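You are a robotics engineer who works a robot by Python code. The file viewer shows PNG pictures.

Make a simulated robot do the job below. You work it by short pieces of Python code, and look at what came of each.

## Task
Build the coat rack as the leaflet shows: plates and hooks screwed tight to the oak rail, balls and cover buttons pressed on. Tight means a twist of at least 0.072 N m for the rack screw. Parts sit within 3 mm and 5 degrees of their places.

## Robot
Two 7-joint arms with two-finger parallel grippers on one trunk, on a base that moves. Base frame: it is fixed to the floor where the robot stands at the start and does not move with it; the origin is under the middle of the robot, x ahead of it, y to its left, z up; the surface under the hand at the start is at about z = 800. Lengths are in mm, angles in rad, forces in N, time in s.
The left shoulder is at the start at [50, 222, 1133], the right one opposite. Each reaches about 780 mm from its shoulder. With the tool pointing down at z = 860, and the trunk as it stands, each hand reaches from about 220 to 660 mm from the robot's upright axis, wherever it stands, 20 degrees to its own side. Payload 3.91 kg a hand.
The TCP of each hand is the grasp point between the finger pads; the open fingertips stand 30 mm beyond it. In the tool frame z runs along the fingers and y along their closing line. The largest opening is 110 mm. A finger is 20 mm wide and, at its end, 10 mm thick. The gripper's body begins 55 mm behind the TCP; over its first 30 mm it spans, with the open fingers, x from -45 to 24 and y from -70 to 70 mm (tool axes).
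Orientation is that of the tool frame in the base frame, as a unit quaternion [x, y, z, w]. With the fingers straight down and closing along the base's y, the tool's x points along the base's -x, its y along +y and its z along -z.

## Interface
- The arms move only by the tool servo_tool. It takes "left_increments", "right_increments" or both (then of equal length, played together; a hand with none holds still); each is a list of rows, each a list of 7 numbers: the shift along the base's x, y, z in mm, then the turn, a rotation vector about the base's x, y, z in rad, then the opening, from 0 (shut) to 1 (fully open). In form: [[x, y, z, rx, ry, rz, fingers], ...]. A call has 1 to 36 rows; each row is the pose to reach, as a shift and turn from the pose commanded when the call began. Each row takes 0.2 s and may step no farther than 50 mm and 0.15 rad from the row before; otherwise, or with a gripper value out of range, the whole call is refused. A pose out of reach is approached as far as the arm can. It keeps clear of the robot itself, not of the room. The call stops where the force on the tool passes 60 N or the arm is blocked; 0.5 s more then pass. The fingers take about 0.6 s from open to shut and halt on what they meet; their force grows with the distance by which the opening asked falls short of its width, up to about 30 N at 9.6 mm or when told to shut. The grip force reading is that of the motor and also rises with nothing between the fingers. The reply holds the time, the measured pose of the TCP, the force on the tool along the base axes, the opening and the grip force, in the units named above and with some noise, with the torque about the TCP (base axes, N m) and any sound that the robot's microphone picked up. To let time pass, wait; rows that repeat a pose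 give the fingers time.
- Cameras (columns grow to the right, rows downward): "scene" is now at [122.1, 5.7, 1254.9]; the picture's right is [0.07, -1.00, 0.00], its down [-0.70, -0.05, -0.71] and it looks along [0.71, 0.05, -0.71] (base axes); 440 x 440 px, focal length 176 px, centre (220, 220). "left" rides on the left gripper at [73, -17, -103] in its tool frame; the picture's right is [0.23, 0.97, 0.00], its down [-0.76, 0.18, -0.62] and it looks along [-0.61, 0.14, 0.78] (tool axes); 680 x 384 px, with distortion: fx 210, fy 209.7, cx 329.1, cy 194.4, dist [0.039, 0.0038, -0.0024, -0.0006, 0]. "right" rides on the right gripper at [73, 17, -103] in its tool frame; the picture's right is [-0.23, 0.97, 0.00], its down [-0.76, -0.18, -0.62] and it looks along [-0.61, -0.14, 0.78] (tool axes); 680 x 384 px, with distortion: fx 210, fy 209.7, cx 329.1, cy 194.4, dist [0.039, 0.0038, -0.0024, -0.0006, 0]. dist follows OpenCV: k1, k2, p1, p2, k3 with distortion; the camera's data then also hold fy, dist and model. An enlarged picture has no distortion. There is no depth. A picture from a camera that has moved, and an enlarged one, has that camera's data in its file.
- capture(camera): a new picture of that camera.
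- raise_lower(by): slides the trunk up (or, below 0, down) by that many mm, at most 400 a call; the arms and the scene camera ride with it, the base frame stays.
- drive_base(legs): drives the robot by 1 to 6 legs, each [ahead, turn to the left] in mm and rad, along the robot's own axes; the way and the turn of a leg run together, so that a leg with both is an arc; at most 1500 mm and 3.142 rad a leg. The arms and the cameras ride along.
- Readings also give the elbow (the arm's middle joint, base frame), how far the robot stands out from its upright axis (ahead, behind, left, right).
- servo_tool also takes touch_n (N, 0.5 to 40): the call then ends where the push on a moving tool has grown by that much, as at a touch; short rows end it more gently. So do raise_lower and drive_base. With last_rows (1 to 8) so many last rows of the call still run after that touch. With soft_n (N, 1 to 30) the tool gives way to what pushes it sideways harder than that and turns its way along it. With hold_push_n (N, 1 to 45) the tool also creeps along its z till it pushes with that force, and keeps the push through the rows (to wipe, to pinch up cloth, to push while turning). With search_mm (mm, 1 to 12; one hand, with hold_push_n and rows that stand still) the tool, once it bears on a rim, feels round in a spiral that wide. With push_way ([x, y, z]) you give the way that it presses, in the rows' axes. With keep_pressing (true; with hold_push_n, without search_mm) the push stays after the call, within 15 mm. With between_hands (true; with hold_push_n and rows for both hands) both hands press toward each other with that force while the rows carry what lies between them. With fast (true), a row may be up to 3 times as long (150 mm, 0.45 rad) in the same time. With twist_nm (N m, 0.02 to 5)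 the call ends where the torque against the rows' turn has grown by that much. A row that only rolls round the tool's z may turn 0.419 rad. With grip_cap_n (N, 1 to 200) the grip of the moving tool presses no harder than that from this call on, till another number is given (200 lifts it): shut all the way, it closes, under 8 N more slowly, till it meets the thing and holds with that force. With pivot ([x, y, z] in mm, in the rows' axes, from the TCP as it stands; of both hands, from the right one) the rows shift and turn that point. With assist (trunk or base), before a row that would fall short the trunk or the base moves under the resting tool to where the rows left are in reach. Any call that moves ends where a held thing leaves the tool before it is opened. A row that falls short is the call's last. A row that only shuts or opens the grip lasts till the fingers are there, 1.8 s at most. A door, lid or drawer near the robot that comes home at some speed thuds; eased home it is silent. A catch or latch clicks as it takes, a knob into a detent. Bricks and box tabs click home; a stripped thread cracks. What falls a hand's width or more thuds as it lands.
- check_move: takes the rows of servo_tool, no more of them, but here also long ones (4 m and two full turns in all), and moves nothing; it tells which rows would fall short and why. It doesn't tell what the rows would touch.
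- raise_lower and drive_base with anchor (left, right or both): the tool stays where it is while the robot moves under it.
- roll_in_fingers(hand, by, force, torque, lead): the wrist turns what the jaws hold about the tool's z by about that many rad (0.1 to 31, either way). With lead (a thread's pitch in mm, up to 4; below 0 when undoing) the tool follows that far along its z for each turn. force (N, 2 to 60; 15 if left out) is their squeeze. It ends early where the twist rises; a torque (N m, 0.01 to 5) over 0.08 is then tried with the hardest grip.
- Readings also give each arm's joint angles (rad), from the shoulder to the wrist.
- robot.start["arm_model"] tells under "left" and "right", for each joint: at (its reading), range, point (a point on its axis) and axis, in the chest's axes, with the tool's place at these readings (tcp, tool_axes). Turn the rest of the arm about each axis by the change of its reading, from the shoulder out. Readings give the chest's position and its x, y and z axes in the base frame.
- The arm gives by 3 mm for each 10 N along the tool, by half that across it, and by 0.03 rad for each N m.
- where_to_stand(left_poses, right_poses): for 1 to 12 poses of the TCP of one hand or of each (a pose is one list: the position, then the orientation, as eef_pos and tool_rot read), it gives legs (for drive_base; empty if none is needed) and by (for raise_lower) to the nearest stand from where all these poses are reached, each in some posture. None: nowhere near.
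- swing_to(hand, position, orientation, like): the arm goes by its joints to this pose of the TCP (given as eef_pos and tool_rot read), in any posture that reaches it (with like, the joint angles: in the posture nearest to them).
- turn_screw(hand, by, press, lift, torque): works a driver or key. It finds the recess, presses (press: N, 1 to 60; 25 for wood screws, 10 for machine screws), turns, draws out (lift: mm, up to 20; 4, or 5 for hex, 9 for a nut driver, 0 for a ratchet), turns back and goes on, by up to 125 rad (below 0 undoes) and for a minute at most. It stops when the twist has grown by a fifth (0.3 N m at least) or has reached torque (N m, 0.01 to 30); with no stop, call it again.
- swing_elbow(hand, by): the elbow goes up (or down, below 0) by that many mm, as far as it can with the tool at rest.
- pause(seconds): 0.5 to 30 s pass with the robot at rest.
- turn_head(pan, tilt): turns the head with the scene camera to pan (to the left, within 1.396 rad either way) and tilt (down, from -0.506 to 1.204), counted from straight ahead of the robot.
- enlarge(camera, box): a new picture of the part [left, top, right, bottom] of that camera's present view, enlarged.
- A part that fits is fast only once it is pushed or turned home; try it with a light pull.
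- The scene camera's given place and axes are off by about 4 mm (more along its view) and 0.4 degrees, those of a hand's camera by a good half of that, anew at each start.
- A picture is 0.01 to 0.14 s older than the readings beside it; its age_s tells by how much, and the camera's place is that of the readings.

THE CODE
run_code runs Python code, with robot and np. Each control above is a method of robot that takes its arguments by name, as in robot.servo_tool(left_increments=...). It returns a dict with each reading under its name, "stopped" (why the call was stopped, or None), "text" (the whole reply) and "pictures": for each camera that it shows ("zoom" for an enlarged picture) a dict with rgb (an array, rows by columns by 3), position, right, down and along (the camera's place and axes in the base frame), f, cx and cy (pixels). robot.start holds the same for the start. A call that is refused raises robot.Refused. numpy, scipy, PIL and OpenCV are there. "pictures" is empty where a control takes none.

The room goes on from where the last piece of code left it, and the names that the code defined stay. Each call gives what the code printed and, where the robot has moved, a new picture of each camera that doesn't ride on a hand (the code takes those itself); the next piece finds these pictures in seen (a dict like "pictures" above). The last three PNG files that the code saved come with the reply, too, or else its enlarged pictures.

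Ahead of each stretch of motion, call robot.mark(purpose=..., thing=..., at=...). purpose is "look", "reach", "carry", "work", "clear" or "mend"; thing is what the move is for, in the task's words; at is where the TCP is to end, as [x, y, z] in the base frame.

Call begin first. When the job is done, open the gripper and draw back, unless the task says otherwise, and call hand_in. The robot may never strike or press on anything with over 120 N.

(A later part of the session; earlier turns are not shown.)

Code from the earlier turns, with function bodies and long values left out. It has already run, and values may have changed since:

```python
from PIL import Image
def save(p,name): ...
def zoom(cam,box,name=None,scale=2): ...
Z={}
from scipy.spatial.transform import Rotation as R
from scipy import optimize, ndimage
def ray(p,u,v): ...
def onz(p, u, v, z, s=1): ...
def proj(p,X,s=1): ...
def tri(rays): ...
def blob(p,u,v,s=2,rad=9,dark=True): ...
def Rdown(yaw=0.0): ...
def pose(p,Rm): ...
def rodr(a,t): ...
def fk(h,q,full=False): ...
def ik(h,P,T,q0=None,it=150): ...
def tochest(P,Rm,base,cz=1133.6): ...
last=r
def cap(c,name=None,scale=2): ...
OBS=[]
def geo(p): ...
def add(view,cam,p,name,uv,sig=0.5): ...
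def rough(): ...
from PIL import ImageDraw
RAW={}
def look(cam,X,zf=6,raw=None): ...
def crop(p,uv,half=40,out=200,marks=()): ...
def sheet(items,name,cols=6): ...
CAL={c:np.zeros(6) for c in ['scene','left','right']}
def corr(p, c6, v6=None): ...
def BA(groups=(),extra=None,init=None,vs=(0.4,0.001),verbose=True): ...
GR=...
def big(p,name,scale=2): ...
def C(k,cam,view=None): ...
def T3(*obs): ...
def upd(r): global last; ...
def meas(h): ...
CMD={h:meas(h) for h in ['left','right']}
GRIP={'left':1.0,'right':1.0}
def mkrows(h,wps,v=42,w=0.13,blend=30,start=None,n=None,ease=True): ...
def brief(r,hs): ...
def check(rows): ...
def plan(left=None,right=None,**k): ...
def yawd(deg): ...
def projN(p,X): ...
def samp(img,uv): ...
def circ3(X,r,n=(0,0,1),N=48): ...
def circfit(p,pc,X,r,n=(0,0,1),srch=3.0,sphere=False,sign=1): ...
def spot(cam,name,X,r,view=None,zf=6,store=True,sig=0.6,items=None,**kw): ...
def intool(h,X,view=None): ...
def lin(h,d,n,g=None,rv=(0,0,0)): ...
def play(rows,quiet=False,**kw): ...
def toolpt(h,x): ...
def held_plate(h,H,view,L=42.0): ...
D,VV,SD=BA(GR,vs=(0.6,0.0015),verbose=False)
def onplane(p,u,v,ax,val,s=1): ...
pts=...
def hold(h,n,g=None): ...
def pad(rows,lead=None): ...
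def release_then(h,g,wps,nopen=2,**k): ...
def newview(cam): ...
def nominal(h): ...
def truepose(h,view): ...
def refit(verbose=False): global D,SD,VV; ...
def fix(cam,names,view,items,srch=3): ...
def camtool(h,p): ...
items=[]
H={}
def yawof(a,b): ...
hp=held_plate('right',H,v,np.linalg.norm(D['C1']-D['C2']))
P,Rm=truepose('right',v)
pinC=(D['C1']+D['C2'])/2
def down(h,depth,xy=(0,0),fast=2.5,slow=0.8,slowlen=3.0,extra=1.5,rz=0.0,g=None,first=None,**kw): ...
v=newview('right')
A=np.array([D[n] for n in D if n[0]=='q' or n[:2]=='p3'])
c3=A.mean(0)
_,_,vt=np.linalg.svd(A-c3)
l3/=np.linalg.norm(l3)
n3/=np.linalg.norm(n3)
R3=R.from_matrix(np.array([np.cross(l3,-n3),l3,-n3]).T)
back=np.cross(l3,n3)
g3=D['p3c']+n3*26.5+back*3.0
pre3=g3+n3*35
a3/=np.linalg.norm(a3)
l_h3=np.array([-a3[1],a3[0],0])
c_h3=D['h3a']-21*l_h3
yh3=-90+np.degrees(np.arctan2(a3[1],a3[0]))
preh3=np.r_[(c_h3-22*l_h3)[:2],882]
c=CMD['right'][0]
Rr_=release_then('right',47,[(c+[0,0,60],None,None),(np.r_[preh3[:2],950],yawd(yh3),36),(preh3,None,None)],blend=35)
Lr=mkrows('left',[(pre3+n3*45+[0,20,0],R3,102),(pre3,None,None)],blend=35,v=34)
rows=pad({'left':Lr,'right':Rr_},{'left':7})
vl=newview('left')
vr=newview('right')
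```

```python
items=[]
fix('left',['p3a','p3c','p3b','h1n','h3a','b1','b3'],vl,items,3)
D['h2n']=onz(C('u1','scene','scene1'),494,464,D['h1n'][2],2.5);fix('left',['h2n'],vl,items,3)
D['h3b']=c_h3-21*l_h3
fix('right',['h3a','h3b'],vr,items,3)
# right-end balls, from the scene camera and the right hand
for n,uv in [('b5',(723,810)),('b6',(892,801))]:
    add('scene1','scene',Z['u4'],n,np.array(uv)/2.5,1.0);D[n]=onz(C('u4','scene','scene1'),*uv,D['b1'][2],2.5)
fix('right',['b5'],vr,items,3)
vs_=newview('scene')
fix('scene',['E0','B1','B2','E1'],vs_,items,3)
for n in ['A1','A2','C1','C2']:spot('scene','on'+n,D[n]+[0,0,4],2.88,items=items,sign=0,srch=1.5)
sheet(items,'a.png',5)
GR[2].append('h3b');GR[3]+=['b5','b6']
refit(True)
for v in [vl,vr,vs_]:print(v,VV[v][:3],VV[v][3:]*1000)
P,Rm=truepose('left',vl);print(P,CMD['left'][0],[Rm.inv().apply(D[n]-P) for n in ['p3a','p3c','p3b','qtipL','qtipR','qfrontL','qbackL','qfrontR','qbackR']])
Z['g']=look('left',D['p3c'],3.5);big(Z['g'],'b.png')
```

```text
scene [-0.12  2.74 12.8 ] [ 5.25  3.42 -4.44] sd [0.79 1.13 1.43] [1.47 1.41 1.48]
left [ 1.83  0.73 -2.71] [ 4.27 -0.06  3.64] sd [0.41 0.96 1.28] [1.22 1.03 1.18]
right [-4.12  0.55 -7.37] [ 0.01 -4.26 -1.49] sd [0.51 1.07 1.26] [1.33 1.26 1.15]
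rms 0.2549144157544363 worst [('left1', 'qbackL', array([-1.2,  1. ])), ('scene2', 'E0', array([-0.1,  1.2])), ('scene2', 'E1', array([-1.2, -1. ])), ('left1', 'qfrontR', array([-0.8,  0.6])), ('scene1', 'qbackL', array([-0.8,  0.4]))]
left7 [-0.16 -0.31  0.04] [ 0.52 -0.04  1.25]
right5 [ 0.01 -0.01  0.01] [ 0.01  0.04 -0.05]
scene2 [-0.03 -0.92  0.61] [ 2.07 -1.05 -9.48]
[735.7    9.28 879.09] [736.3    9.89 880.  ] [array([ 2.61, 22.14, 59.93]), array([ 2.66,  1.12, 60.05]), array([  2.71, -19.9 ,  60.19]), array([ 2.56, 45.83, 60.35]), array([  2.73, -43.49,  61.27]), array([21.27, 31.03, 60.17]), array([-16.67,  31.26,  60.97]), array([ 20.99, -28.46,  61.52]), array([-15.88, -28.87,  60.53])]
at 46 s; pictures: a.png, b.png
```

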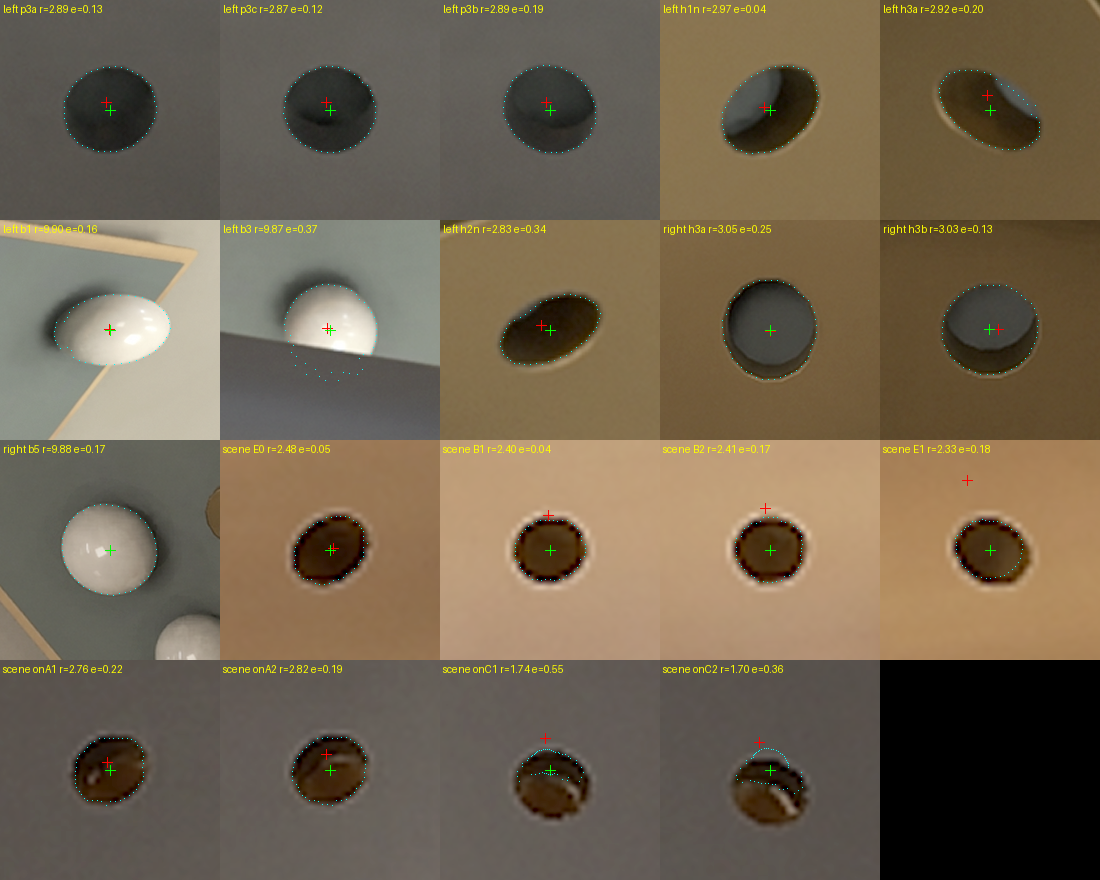

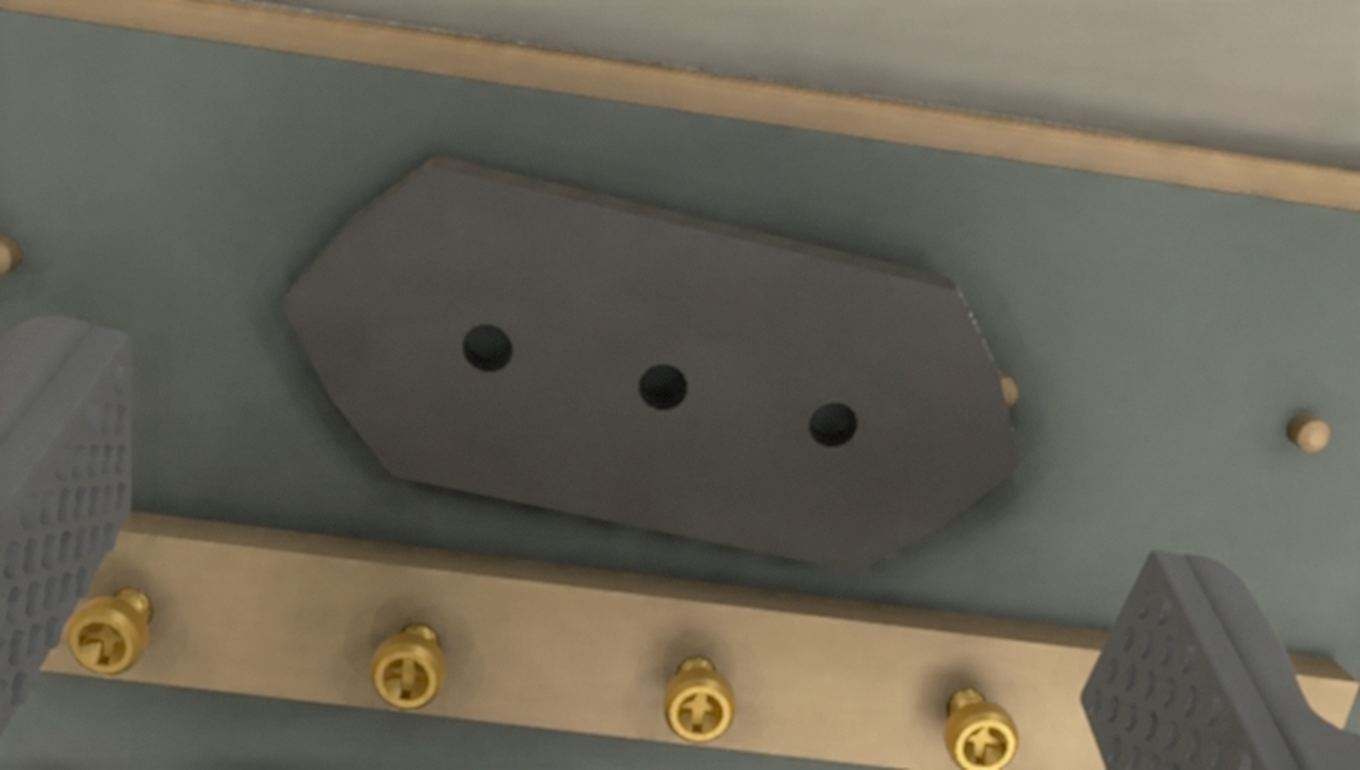

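```python
OBS[:]=[o for o in OBS if not(o[0]=='scene2') and not(o[0]=='left7' and o[3] in('b3','h3a'))]
refit(True)
RS={'E0':185.9,'A1':136,'Ap':115,'A2':94,'B1':21,'Bp':0,'B2':-21,'C1':-94,'Cp':-115,'C2':-136,'E1':-185.9}
d=D['E0']-D['E1'];print('check',[round((D[n]-(D['B1']+D['B2'])/2)@d/np.linalg.norm(d),2) for n in RS if n in D],D['A1'][2],D['p1c'][2],D['h1n'][2],D['b1'][2],D['s1'][2],D['h1T'][2],D['h1S'][2])
RZ=D['A1'][2]
RAIL=np.array([*((D['B1']+D['B2'])/2)[:2],np.radians(yawof(D['E0'],D['E1']))]);print(RAIL*[1,1,57.3])
def rp(n,dz=0,dx=0,rail=None):
    x,y,a=RAIL if rail is None else rail;s=RS[n] if isinstance(n,str) else n
    return np.array([x-s*np.sin(a)+dx*np.cos(a),y+s*np.cos(a)+dx*np.sin(a),RZ+dz])
def viewfix(cam,obs,sp=0.8,sr=0.0015):
    """obs: list of (picture, uv, X, sigma px) -> view correction"""
    def res(v):
        return np.r_[np.concatenate([(projN(corr(p,CAL[cam],v),X)[0]-uv)/s for p,uv,X,s in obs]),v[:3]/sp,v[3:]/sr]
    s=optimize.least_squares(res,np.zeros(6),x_scale=[1,1,1,.002,.002,.002],loss='soft_l1',f_scale=2)
    print('viewfix',cam,s.x[:3],s.x[3:]*1000,'res',res(s.x)[:2*len(obs)].round(1))
    return s.x
def see(cam,name,X,r,items,sig=0.6,**kw):
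    p,pc,uv,rr=spot(cam,name,X,r,items=items,**kw);return (p,uv,np.array(X),sig)
def scene_rail(feats,ref,items,srch=5):
    """feats: (name,dz,radius,sign); ref: fixed tray points"""
    global RAIL
    v=newview('scene')
    ob=[see('scene',n,D[n],9.9,items,zf=6,sphere=True,sign=-1) if n[0]=='b' else see('scene',n,D[n],2.88,items) for n in ref]
    VV[v]=viewfix('scene',ob) if ob else np.zeros(6)
    fo=[(n,dz,see('scene',n,rp(n,dz),r,items,sign=sg,srch=srch)) for n,dz,r,sg in feats]
    Xs=[onz(corr(o[0],CAL['scene'],VV[v]),*o[1],RZ+dz) for n,dz,o in fo]
    f=lambda x:np.concatenate([(rp(n,dz,rail=x)-X)[:2] for (n,dz,o),X in zip(fo,Xs)])
    s=optimize.least_squares(f,RAIL);print('rail moved',(s.x-RAIL)*[1,1,57.3],'now',s.x*[1,1,57.3],'res',f(s.x));RAIL=s.x
    return v
items=[]
vs_=scene_rail([('E0',0,2.49,1),('B1',0,2.49,1),('B2',0,2.49,1),('E1',0,2.49,1)],['b1','b2','b5','b6','h1n'],items,srch=7)
def partoff(cam,v,names,dz,items,r=2.88):
    out=[]
    for n in names:
        o=see(cam,'on'+n,rp(n,dz),r,items,sign=0,srch=1.2)
        X=onz(corr(o[0],CAL[cam],VV[v]),*o[1],RZ+dz);out.append(X-rp(n,dz));print(n,'offset',out[-1][:2])
    return out
partoff('scene',vs_,['A1','A2','C1','C2'],4,items)
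sheet(items,'a.png',5)
P,Rm=truepose('left',vl);print(P,[Rm.inv().apply(D[n]-P) for n in ['p3a','p3c','p3b']])
```

```text
scene [-0.1   3.64 12.86] [ 4.45  3.89 -2.58] sd [0.84 1.19 1.43] [1.49 1.46 1.38]
left [ 1.89  0.36 -2.26] [ 4.18 -0.16  3.48] sd [0.42 0.96 1.28] [1.26 1.12 1.19]
right [-4.18  0.21 -6.86] [ 0.16 -4.08 -1.52] sd [0.51 1.07 1.26] [1.34 1.27 1.16]
rms 0.22585748703888792 worst [('left1', 'qbackL', array([-1.2,  1. ])), ('left1', 'qfrontR', array([-0.8,  0.6])), ('scene1', 'qbackL', array([-0.8,  0.4])), ('scene1', 'b4', array([ 0.3, -0.8])), ('scene1', 'qfrontR', array([-0.4,  0.7]))]
check [np.float64(186.17), np.float64(136.12), np.float64(94.1), np.float64(21.02), np.float64(-21.02), np.float64(-94.1), np.float64(-136.11), np.float64(-186.14)] 819.6101481572052 815.4923569523894 815.4873126602905 820.0207084360321 831.3218870735004 886.0616587363528 859.3081353937538
[588.75 111.65  -1.35]
Traceback (most recent call last):
  File "code45", line 32, in <module>
    vs_=scene_rail([('E0',0,2.49,1),('B1',0,2.49,1),('B2',0,2.49,1),('E1',0,2.49,1)],['b1','b2','b5','b6','h1n'],items,srch=7)
  File "code45", line 24, in scene_rail
    ob=[see('scene',n,D[n],9.9,items,zf=6,sphere=True,sign=-1) if n[0]=='b' else see('scene',n,D[n],2.88,items) for n in ref]
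                      ~^^^
KeyError: 'b6'
at 46 s; pictures: 196_zoom.png, 197_zoom.png, 198_zoom.png
```

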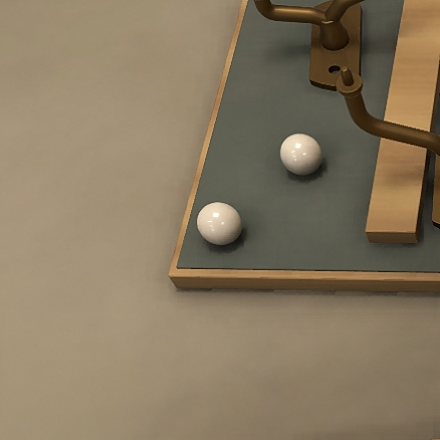

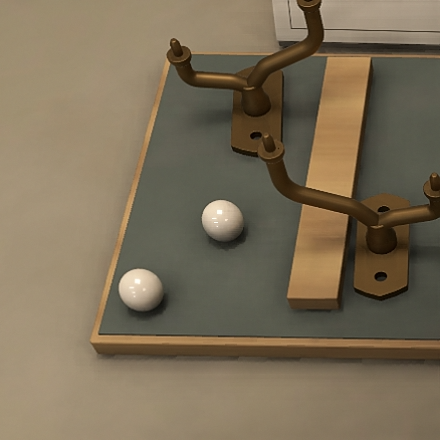

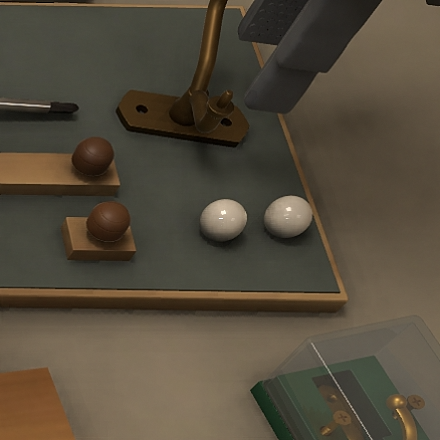

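```python
RS['E0']=186.1;RS['E1']=-186.1
D['b6']=onz(C('u4','scene','scene1'),892,801,D['b1'][2],2.5)
D['h3b']=onz(corr([o for o in OBS if o[3]=='h3b'][0][2],CAL['right'],VV[vr]),*[o for o in OBS if o[3]=='h3b'][0][4],D['h3a'][2])
items=[]
vs_=scene_rail([('E0',0,2.49,1),('B1',0,2.49,1),('B2',0,2.49,1),('E1',0,2.49,1)],['b1','b2','b5','b6','h1n'],items,srch=7)
def partoff(cam,v,names,dz,items,r=2.88):
    out=[]
    for n in names:
        o=see(cam,'on'+n,rp(n,dz),r,items,sign=0,srch=1.2)
        X=onz(corr(o[0],CAL[cam],VV[v]),*o[1],RZ+dz);out.append(X-rp(n,dz));print(n,'offset',out[-1][:2])
    return out
partoff('scene',vs_,['A1','A2','C1','C2'],4,items)
sheet(items,'a.png',5)
P,Rm=truepose('left',vl);print(P,[Rm.inv().apply(D[n]-P) for n in ['p3a','p3c','p3b']])
```

```text
viewfix scene [-0.02 -0.24  0.18] [ 0.39 -0.11 -0.18] res [ 0.1  0.1 -0.  -0.1 -0.2  0.1  0.  -0.2  0.  -0.1]
rail moved [-2.47  0.23 -0.85] now [586.28 111.88  -2.2 ] res [-0.02 -0.13  0.02 -0.02  0.    0.   -0.    0.14]
A1 offset [ 0.14 -0.26]
A2 offset [ 0.12 -0.3 ]
C1 offset [0.33 0.1 ]
C2 offset [0.66 0.03]
[735.5    9.3  879.22] [array([ 2.28, 22.22, 60.64]), array([ 2.32,  1.2 , 60.77]), array([  2.36, -19.82,  60.92])]
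at 46 s; pictures: a.png
```

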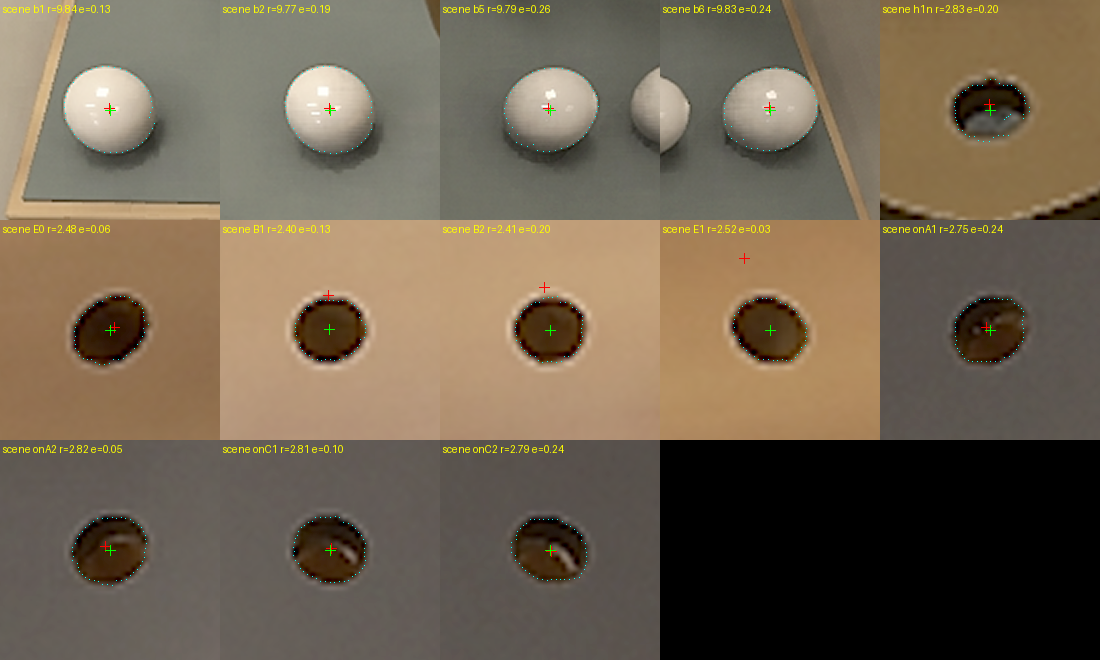

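```python
dl=Rm.apply([-0.5,1.2,60.77-26.7])
fr=[0.15,0.3,0.45,0.6,0.73,0.84,0.92,0.97,1.0]
rw=np.array([np.r_[dl*f,0,0,0,98/110] for f in fr])
robot.mark(purpose="reach",thing="third plate",at=[float(x) for x in P+dl])
r=play({'left':rw},touch_n=2.5)
v=newview('left');items=[]
ob=[see('left',n,D[n],2.88,items,n=n3) for n in ['p3a','p3c','p3b']]+[see('left','h1n',D['h1n'],2.88,items),see('left','b1',D['b1'],9.9,items,zf=3,sphere=True,sign=-1)]
VV[v]=viewfix('left',ob);sheet(items,'b.png',5)
P,Rm=truepose('left',v);print(P,[Rm.inv().apply(D[n]-P) for n in ['p3a','p3c','p3b']])
Z['g']=look('left',D['p3c'],2.5);big(Z['g'],'a.png')
```

```text
left pos [729.6  11.1 847. ] err [-0.74 -0.87  0.5 ] rot err mrad [-3.9  3.3  3.6] F [-0.8  0.7  1.3] T [0.   0.01 0.01] w 97.7 gf 0.0 q [ 1.45 -0.04 -1.75  1.08 -1.42  1.45 -2.14]
t 48.6 chest z 1132.6 left joints allow a turn about the tool's z of: [0.873, -5.236]
viewfix left [0.82 0.71 0.08] [-0.32 -7.26 -0.42] res [-0.7 -0.4 -0.4 -0.1  0.3  0.5  3.7  0.1 -3.1  0. ]
[730.09  11.84 846.18] [array([ 3.21, 20.55, 27.03]), array([ 3.19, -0.47, 27.25]), array([  3.16, -21.49,  27.49])]
at 49 s; pictures: scene, b.png, a.png
```

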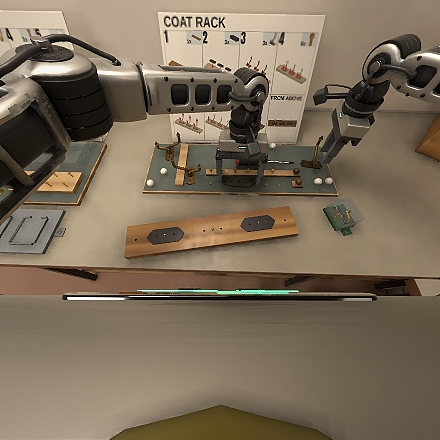

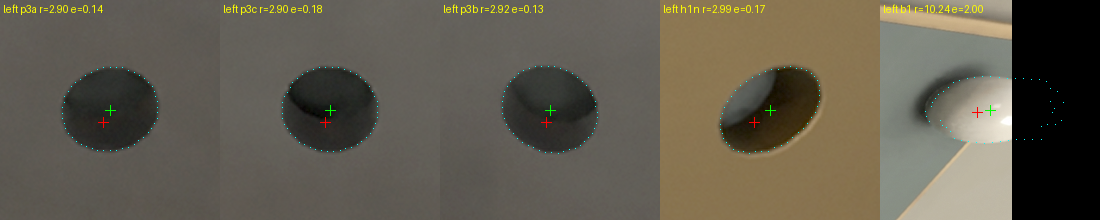

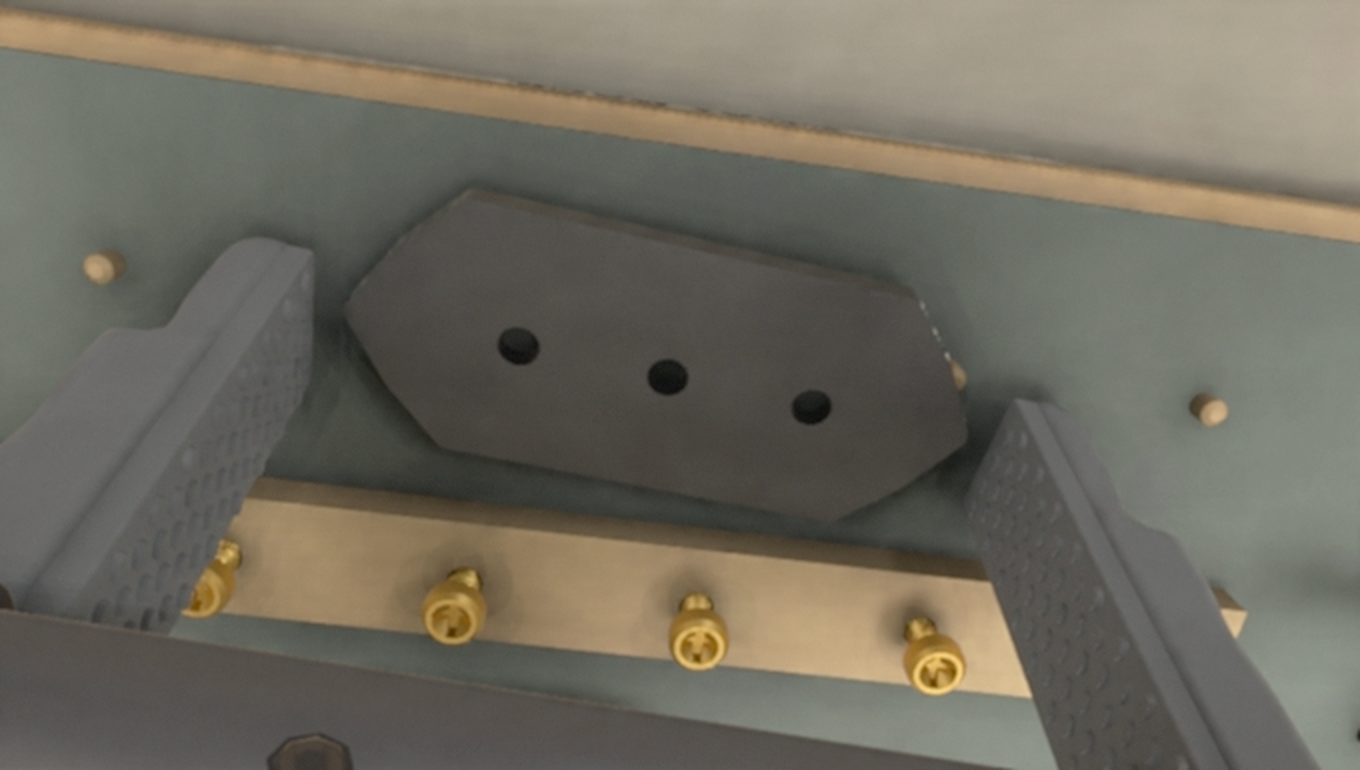

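```python
r=play({'left':hold('left',1,0)})
if 84<last['left_gripper_width']<92:
    RAW['left']=cap('left');Z['g']=look('left',D['p3c'],2.5);big(Z['g'],'b.png')
    c=CMD['left'][0];tgt=rp('Bp',45.5,3.2)
    rows=plan(left=[(c+n3*45,None,None),(rp('Bp',72,25),Rdown(RAIL[2]),None),(tgt,None,None)],blend=25,v=30)
    print(len(rows['left']),check(rows)['text'])
    robot.mark(purpose="carry",thing="third plate",at=[float(x) for x in tgt])
    r=play(rows)
    v=newview('left');big(RAW['left'],'a.png')
```

```text
left pos [729.6  12.2 845.1] err [-0.74  0.23 -1.4 ] rot err mrad [-3.9  3.3  3.6] F [ 0.1 -1.   0.4] T [0.01 0.01 0.01] w 88.7 gf 30.4 q [ 1.45 -0.03 -1.74  1.09 -1.42  1.45 -2.14]
t 49.5 chest z 1132.6 left joints allow a turn about the tool's z of: [0.873, -5.236]
10 every row is in reach
left pos [588.7 113.  864.2] err [-0.78  1.24 -0.91] rot err mrad [-5.9  4.1  4.3] F [-0.2 -0.1 -0.8] T [ 0.01 -0.01 -0.01] w 88.7 gf 30.4 q [ 1.59  0.29 -1.88  2.11 -1.71  1.29 -1.16]
t 52.0 chest z 1134.0 left joints allow a turn about the tool's z of: [1.745, -4.189]
at 52 s; pictures: scene, b.png, a.png
```

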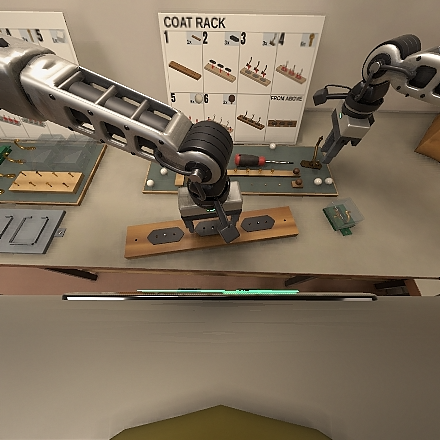

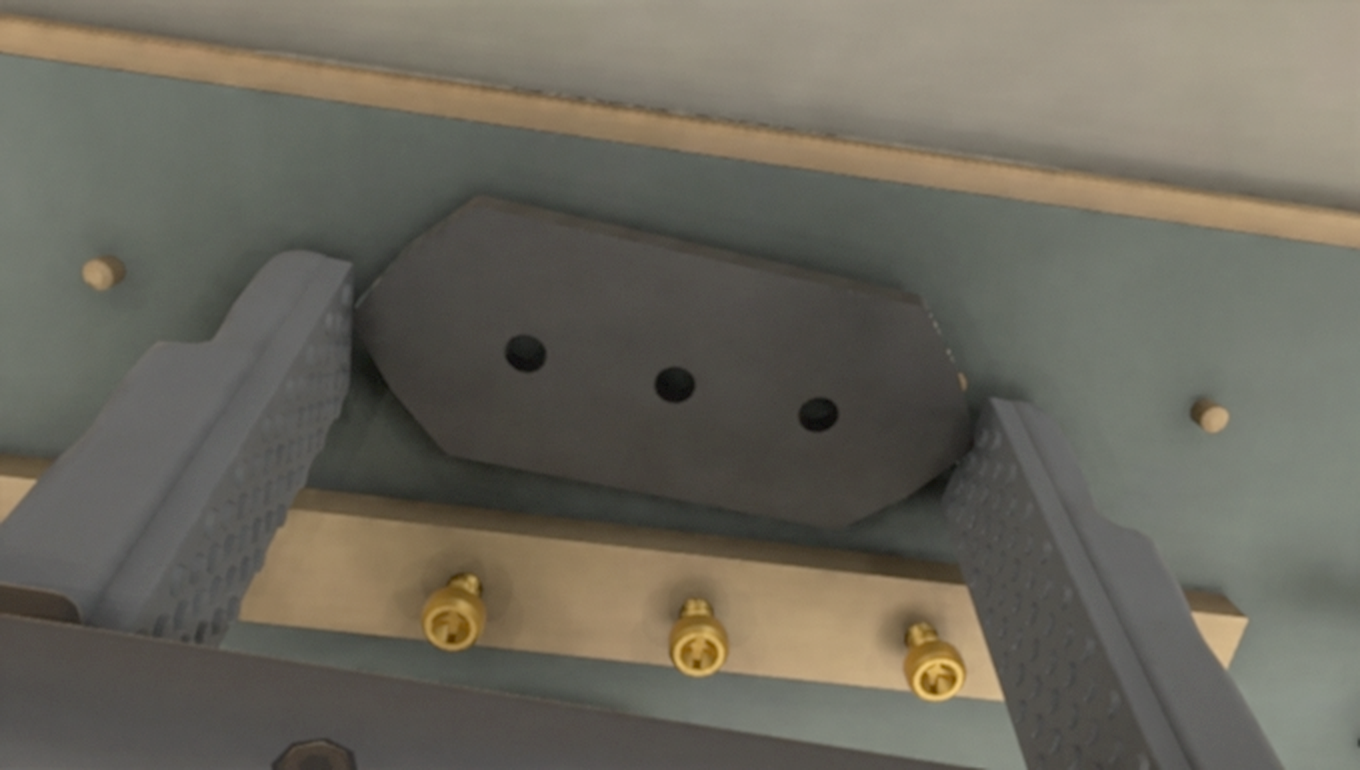

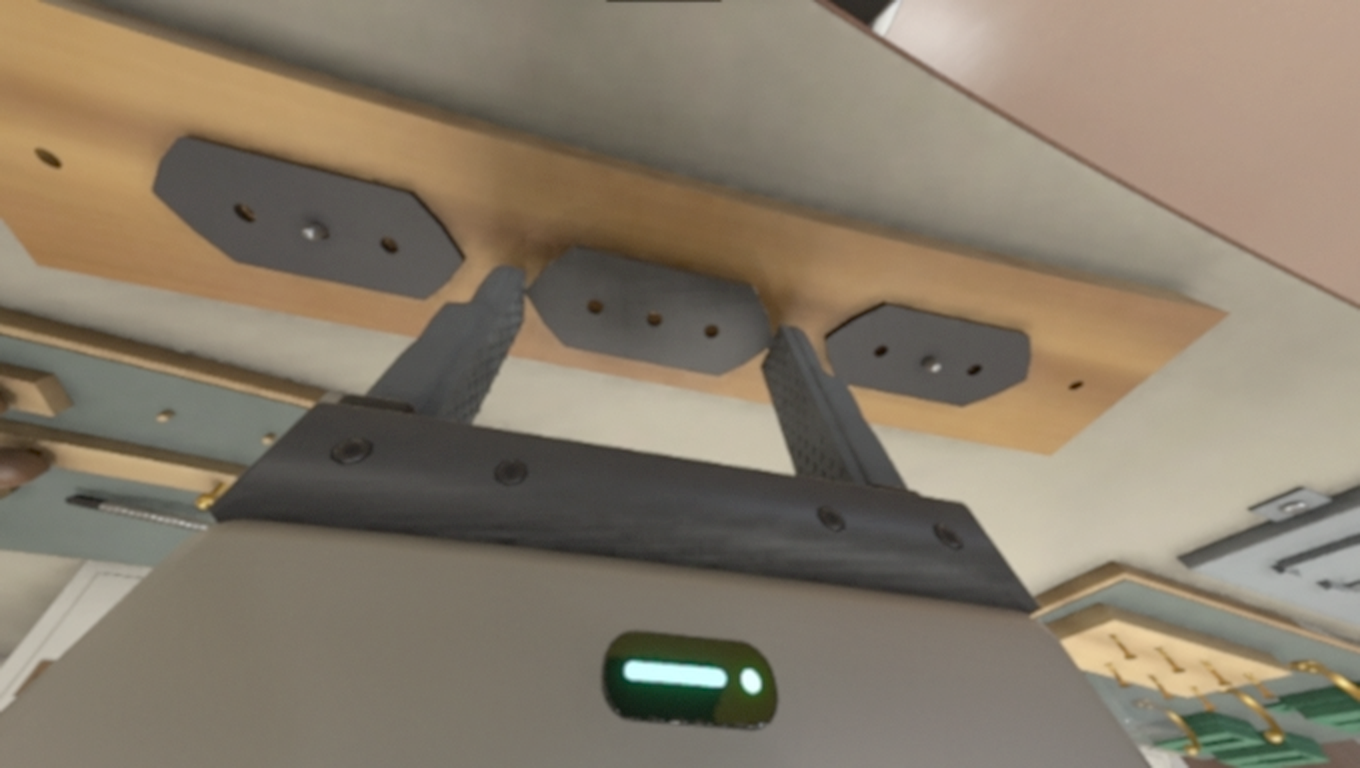

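```python
items=[]
ob=[see('left',n,rp(n),2.49,items) for n in ['E0','E1']]
VV[v]=viewfix('left',ob)
partoff('left',v,['A1','A2','C1','C2'],4,items)
H={}
for n,y in [('a',21.0),('c',0.0),('b',-21.0)]:
    H[n]=spot('left',n,toolpt('left',[3,y,27]),2.88,items=items,sign=0,srch=2.0)
sheet(items,'a.png',5)
hp=held_plate('left',H,v,42.0);P,Rm=truepose('left',v);print(P,hp,[Rm.inv().apply(hp[n]-P) for n in hp],(Rm*Rdown(RAIL[2]).inv()).as_rotvec()*1000)
print('delta',rp('Bp')-(hp['a']+hp['b']+hp['c'])/3,yawof(hp['a'],hp['b']),RAIL[2]*57.3)
# outline overlay
p=look('left',hp['c'],3.5);pc=corr(p,CAL['left'],VV[v]);big(p,'b.png');im=Image.open('b.png');dr=ImageDraw.Draw(im)
l=(hp['a']-hp['b'])/42;w_=np.array([l[1],-l[0],0])
for a,b in [(44.6,0),(-44.6,0),(29.9,18.8),(29.9,-18.8),(-29.9,18.8),(-29.9,-18.8)]:
    q=projN(pc,hp['c']+a*l+b*w_)[0]*2;dr.ellipse([q[0]-2,q[1]-2,q[0]+2,q[1]+2],outline='red')
im.save('b.png')
```

```text
viewfix left [-0.56  0.6  -0.16] [-0.19 -0.48 -0.64] res [-0.  -0.  -0.   0.1]
A1 offset [ 0.12 -0.19]
A2 offset [ 0.12 -0.14]
C1 offset [0.35 0.4 ]
C2 offset [0.69 0.28]
[588.88 111.63 863.98] {'a': array([586.38, 132.41, 837.32]), 'c': array([585.81, 111.45, 837.32]), 'b': array([584.76,  90.45, 837.32])} [array([ 3.15, 20.9 , 26.5 ]), array([ 2.95, -0.07, 26.68]), array([  3.24, -21.1 ,  26.85])] [-8.17  4.2   2.01]
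delta [  0.63   0.44 -17.71] -2.2114954879375204 -2.1969009227058973
at 52 s; pictures: a.png, b.png
```

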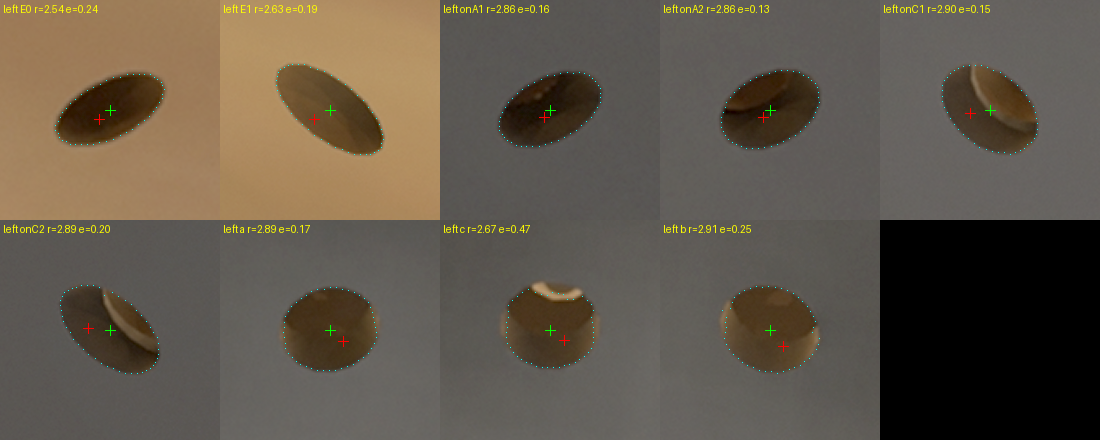

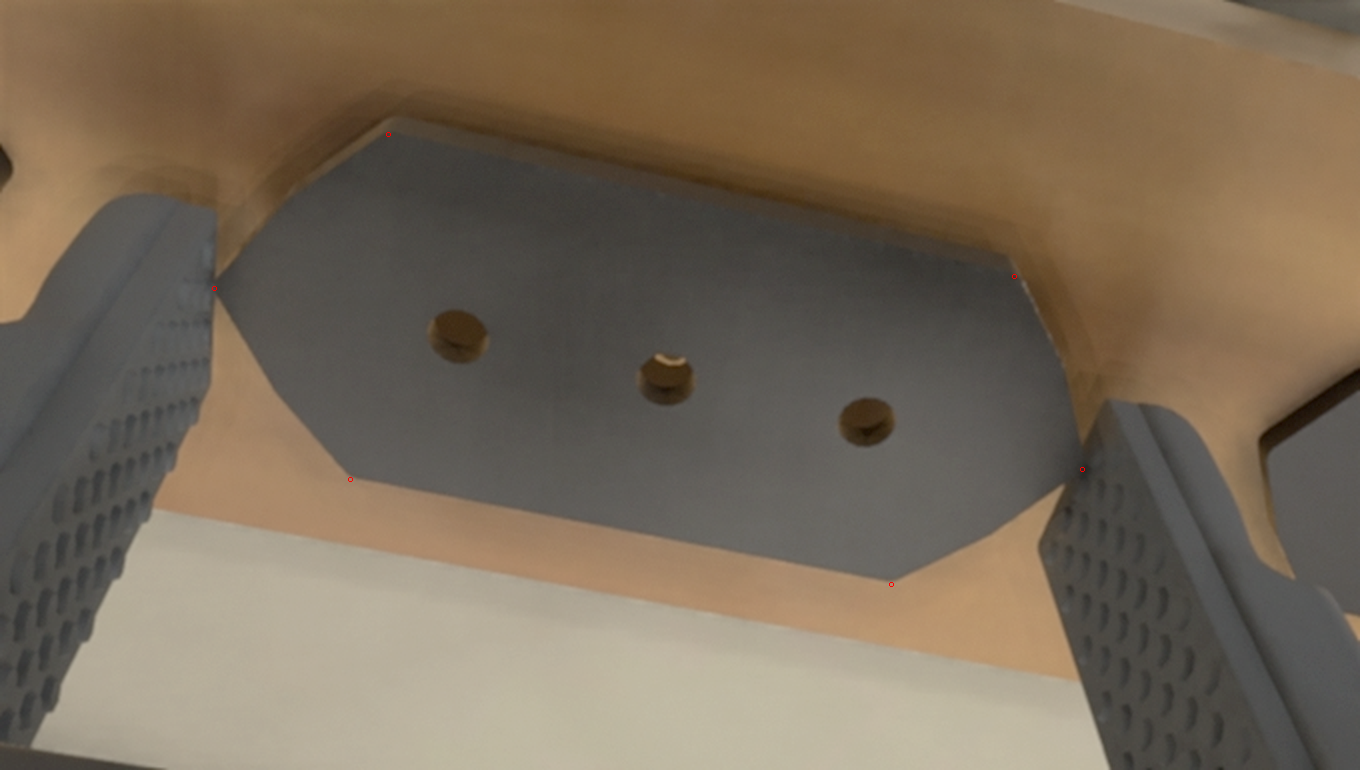

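```python
robot.mark(purpose="carry",thing="third plate",at=[589.5,112,850.3])
r=down('left',13.7,xy=(0.65,0.35),first=[0.8,2.2],fast=1.7,slowlen=1.6,extra=0.1,touch_n=4.5)
v=newview('left');Z['g']=look('left',rp('Bp',4),3.5);big(Z['g'],'b.png')
items=[]
ob=[see('left',n,rp(n),2.49,items) for n in ['E0','E1']]
VV[v]=viewfix('left',ob)
partoff('left',v,['A1','A2','B1','B2','C1','C2'],4,items)
sheet(items,'a.png',4);print(truepose('left',v)[0])
```

```text
left pos [589.7 112.2 851.3] err [-0.43  0.09  0.69] rot err mrad [-5.9  4.1  4.3] F [0.4 1.1 1.8] T [-0.06 -0.04  0.02] w 88.7 gf 30.1 q [ 1.56  0.29 -1.9   2.1  -1.75  1.28 -1.16]
t 54.4 chest z 1134.1 left joints allow a turn about the tool's z of: [1.745, -4.363]
went down 12.9 of 13.7
viewfix left [ 0.47 -1.57 -1.03] [0.61 0.25 0.65] res [ 0.1 -0.   0.  -0.1]
A1 offset [ 0.1  -0.44]
A2 offset [ 0.14 -0.52]
B1 offset [ 0.33 -0.26]
B2 offset [-1.97  0.03]
C1 offset [ 0.33 -0.  ]
C2 offset [-0.19 -1.7 ]
[589.77 111.7  850.49]
at 54 s; pictures: scene, b.png, a.png
```

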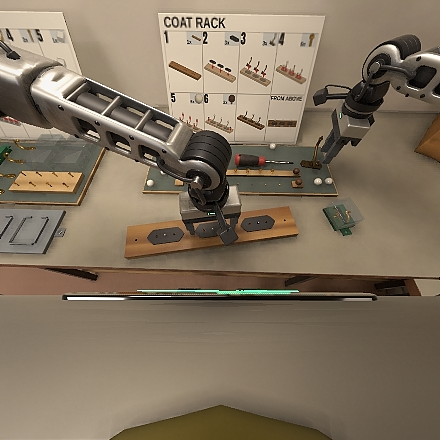

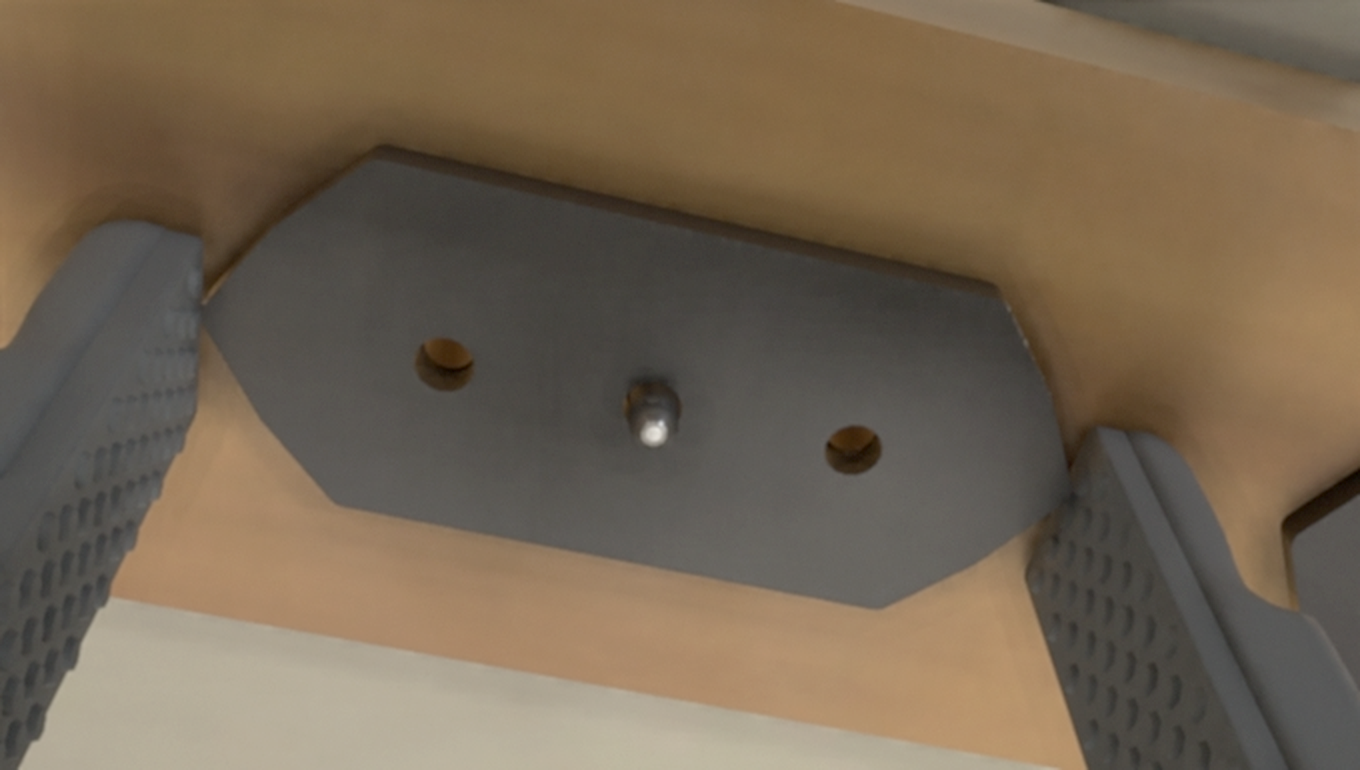

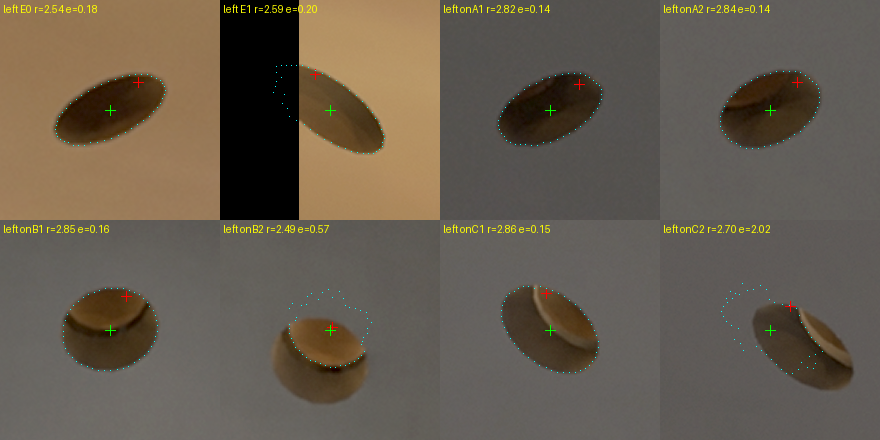

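```python
def spot(cam,name,X,r,view=None,zf=6,store=True,sig=0.6,items=None,v6=None,**kw):
    raw=corr(RAW[cam],CAL[cam],v6);p=look(cam,X,zf,raw=raw);pc=corr(p,CAL[cam],v6)
    uv,k,rs,pts,c0,rp_=circfit(p,pc,X,r,**kw)
    if items is not None:
        im=crop(p,uv,rp_*2.2+6,220,[(c0,'red'),(uv,'lime')]);a=np.asarray(im).astype(float);im=Image.fromarray((255*(a/255)**0.65).astype(np.uint8))
        d=ImageDraw.Draw(im);hf=rp_*2.2+6
        for q in pts:
            x,y=(q-uv+hf)*110/hf;d.point([x,y],fill='cyan')
        items.append((im,f'{cam} {name} r={k*r:.2f} e={rs:.2f}'))
    if store and view:add(view,cam,p,name,uv,sig)
    return p,pc,uv,k*r
def partoff(cam,v,names,dz,items,r=2.88):
    out=[]
    for n in names:
        o=see(cam,'on'+n,rp(n,dz),r,items,sign=0,srch=0.9,v6=VV[v])
        X=onz(corr(o[0],CAL[cam],VV[v]),*o[1],RZ+dz);out.append(X-rp(n,dz));print(n,'offset',out[-1][:2])
    return out
items=[];partoff('left',v,['B1','B2'],4,items)
# plate outline from this picture
pc=corr(Z['g'],CAL['left'],VV[v])
for uv in [(204,316),(265,243),(375,160),(998,293),(1040,385),(1068,490),(985,555),(878,608),(335,502),(260,412)]:
    X=onz(pc,*uv,RZ+4,2)-rp('Bp',4);a=RAIL[2];print(round(-X[0]*np.sin(a)+X[1]*np.cos(a),2),round(X[0]*np.cos(a)+X[1]*np.sin(a),2))
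vr=newview('right');items=[]
ob=[see('right',n,D[n],2.95,items) for n in ['h3a','h3b']]+[see('right','b5',D['b5'],9.9,items,zf=3,sphere=True,sign=-1)]
VV[vr]=viewfix('right',ob);P,Rm=truepose('right',vr);print(P,[Rm.inv().apply(D[n]-P) for n in ['h3a','h3b','h3T','h3S']],np.linalg.norm(D['h3a']-D['h3b']))
Z['hk']=look('right',(D['h3a']+D['h3b'])/2+[0,0,10],3.5);big(Z['hk'],'a.png');Z['hkv']=VV[vr]
a1=D['h1T']-D['h1S'];a1[2]=0;a1/=np.linalg.norm(a1);print('h1',a1,np.degrees(np.arctan2(a1[1],a1[0])),D['h1n'],D['h1T'],D['h1S'],D['h2n'],D['h2S'])
```

```text
B1 offset [ 0.32 -0.28]
B2 offset [ 0.29 -0.37]
-44.61 0.39
-39.35 -8.38
-30.2 -18.53
28.94 -19.26
36.5 -11.03
43.93 -0.27
38.42 9.43
29.43 18.81
-30.38 18.7
-38.71 9.71
viewfix right [-0.01  0.02  0.08] [-0.04  0.04 -0.03] res [-0.  -0.  -0.   0.1  0.1  0. ]
[ 743.31 -245.32  879.89] [array([42.58,  1.18, 64.39]), array([ 0.6 ,  0.55, 64.41]), array([21.5 , 39.91, -6.18]), array([ 21.72, -28.6 ,  20.57])] 41.98054856183065
h1 [0.13 0.99 0.  ] 82.38164810289442 [753.68 150.59 815.49] [779.93 187.05 886.06] [770.66 117.76 859.31] [859.   205.02 815.49] [882.74 232.93 859.31]
at 54 s; pictures: a.png
```

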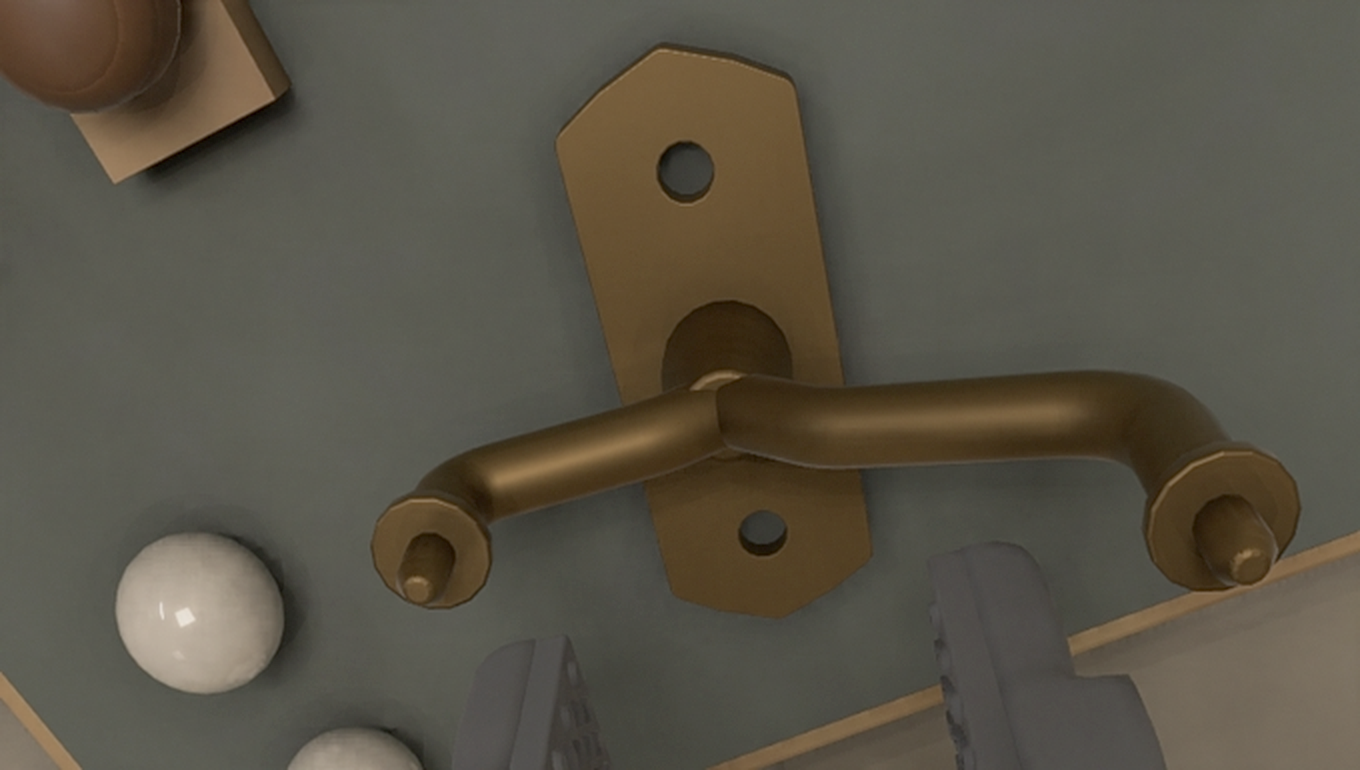

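```python
S1c=C('u1','scene','scene1')
sn=onz(S1c,710,889,820.3,2.5);sf=onz(S1c,793,261,820.3,2.5);snl=onz(S1c,577,888,820.3,2.5);sfl=onz(S1c,682,260,820.3,2.5);print(sn,sf,snl,sfl)
l1=np.array([a1[1],-a1[0],0]);c_h1=D['h1n']+21*l1
for nm,X in [('near',sn),('far',sf)]:print(nm,(X-c_h1)@l1,(X-c_h1)@a1)
h1f=onz(S1c,828,657,815.5,2.5);print('h1 far hole',h1f,c_h1+21*l1)
# hook model from the right camera
pc=corr(Z['hk'],CAL['right'],Z['hkv']);c=(D['h3a']+D['h3b'])/2;l=(D['h3a']-D['h3b']);l/=np.linalg.norm(l);a=np.array([l[1],-l[0],0])
for uv in [(660,50),(795,84),(872,556),(778,618),(672,594),(557,143)]:
    X=onz(pc,*uv,c[2],2)-c;print('base',round(X@l,2),round(X@a,2))
def onvp(p,uv,c,nrm,s=1):
    o,d=ray(p,uv[0]/s,uv[1]/s);return o+d*((c-o)@nrm)/(d@nrm)
for nm,uv in [('S tip',(418,590)),('S collar',(432,551)),('S collar L',(373,551)),('T tip',(1247,565)),('T collar',(1221,519)),('T collar R',(1298,505)),('T pinL',(1196,522)),('T pinR',(1260,512))]:
    X=onvp(pc,uv,c,l,2)-c;print(nm,round(X@a,2),round(X[2],2))
h2c=D['h2n']+[21,0,0];a2=h2c-D['h2S'];print('h2',D['h2n'],D['h2S'],np.linalg.norm((D['h2n']-D['h2S'])[:2]),np.hypot(21,29.8))
```

```text
[739.94 171.34 820.3 ] [901.1  139.82 820.3 ] [744.47 194.97 820.3 ] [905.5  162.51 820.3 ]
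near -37.36765432354146 18.73952277639859
far 126.55103655636177 8.862940223013178
h1 far hole [795.96 144.56 815.5 ] [795.31 145.02 815.49]
base 32.69 0.05
base 26.75 12.92
base -26.75 12.76
base -32.69 -0.35
base -26.52 -12.9
base 26.66 -12.61
S tip -30.0 43.76
S collar -30.0 35.24
S collar L -36.82 32.15
T tip 39.98 69.37
T collar 40.14 61.19
T collar R 46.03 61.37
T pinL 38.28 60.87
T pinR 43.13 61.3
h2 [859.   205.02 815.49] [882.74 232.93 859.31] 36.64048088664806 36.45600087777045
at 54 s; pictures: none, as the robot has not moved
```

```python
P,Rm=truepose('right',vr)
dl=Rm.apply([1.8,0.55,0]);dl[2]=-(P[2]-(D['h3a'][2]+27.0))
fr=[0.1,0.28,0.48,0.66,0.8,0.9,0.96,1.0,1.0]
Rr_=np.array([np.r_[dl[:2]*min(1,f*3),dl[2]*f,0,0,-0.015*min(1,f*3),35/110] for f in fr])
yh1=np.degrees(np.arctan2(a1[1],a1[0]));preh1=np.r_[(c_h1-1.5*a1)[:2],882]
c=CMD['left'][0]
Lr=release_then('left',98,[(c+[0,0,50],None,None),(np.r_[preh1[:2]-[10,5],945],yawd(yh1),78),(preh1,None,None)],blend=30)
Lr[:2,2]=0.5
Rr_=np.vstack([Rr_,np.r_[Rr_[-1,:6],0]])
rows=pad({'left':Lr,'right':Rr_})
print(len(Lr),len(Rr_),check(rows)['text'])
robot.mark(purpose="reach",thing="hooks",at=[float(x) for x in P+dl])
r=play(rows)
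vl=newview('left');big(RAW['left'],'a.png');vr=newview('right');Z['g']=look('right',c_h3+[0,0,10],2.5);big(Z['g'],'b.png')
```

```text
17 10 every row is in reach
left pos [775.3 145.  880.5] err [ 1.01 -1.32 -1.5 ] rot err mrad [-0.   0.   4.2] F [ 0.2 -0.4  0.6] T [-0.04  0.01 -0.01] w 77.6 gf 0.0 q [ 1.6   0.44 -1.82  1.58 -1.54  1.34 -0.38]
right pos [ 744.8 -244.1  843. ] err [-0.4   0.59 -1.59] rot err mrad [-2.8  0.6  1.4] F [-0.1 -0.2  0.4] T [0.   0.   0.03] w 25.5 gf 29.8 q [ 1.34  0.86 -1.55  1.4  -1.7   1.4  -0.81]
t 58.2 chest z 1134.0 left joints allow a turn about the tool's z of: [2.618, -3.316] | right joints allow a turn about the tool's z of: [3.84, -2.094]
at 58 s; pictures: scene, a.png, b.png
```

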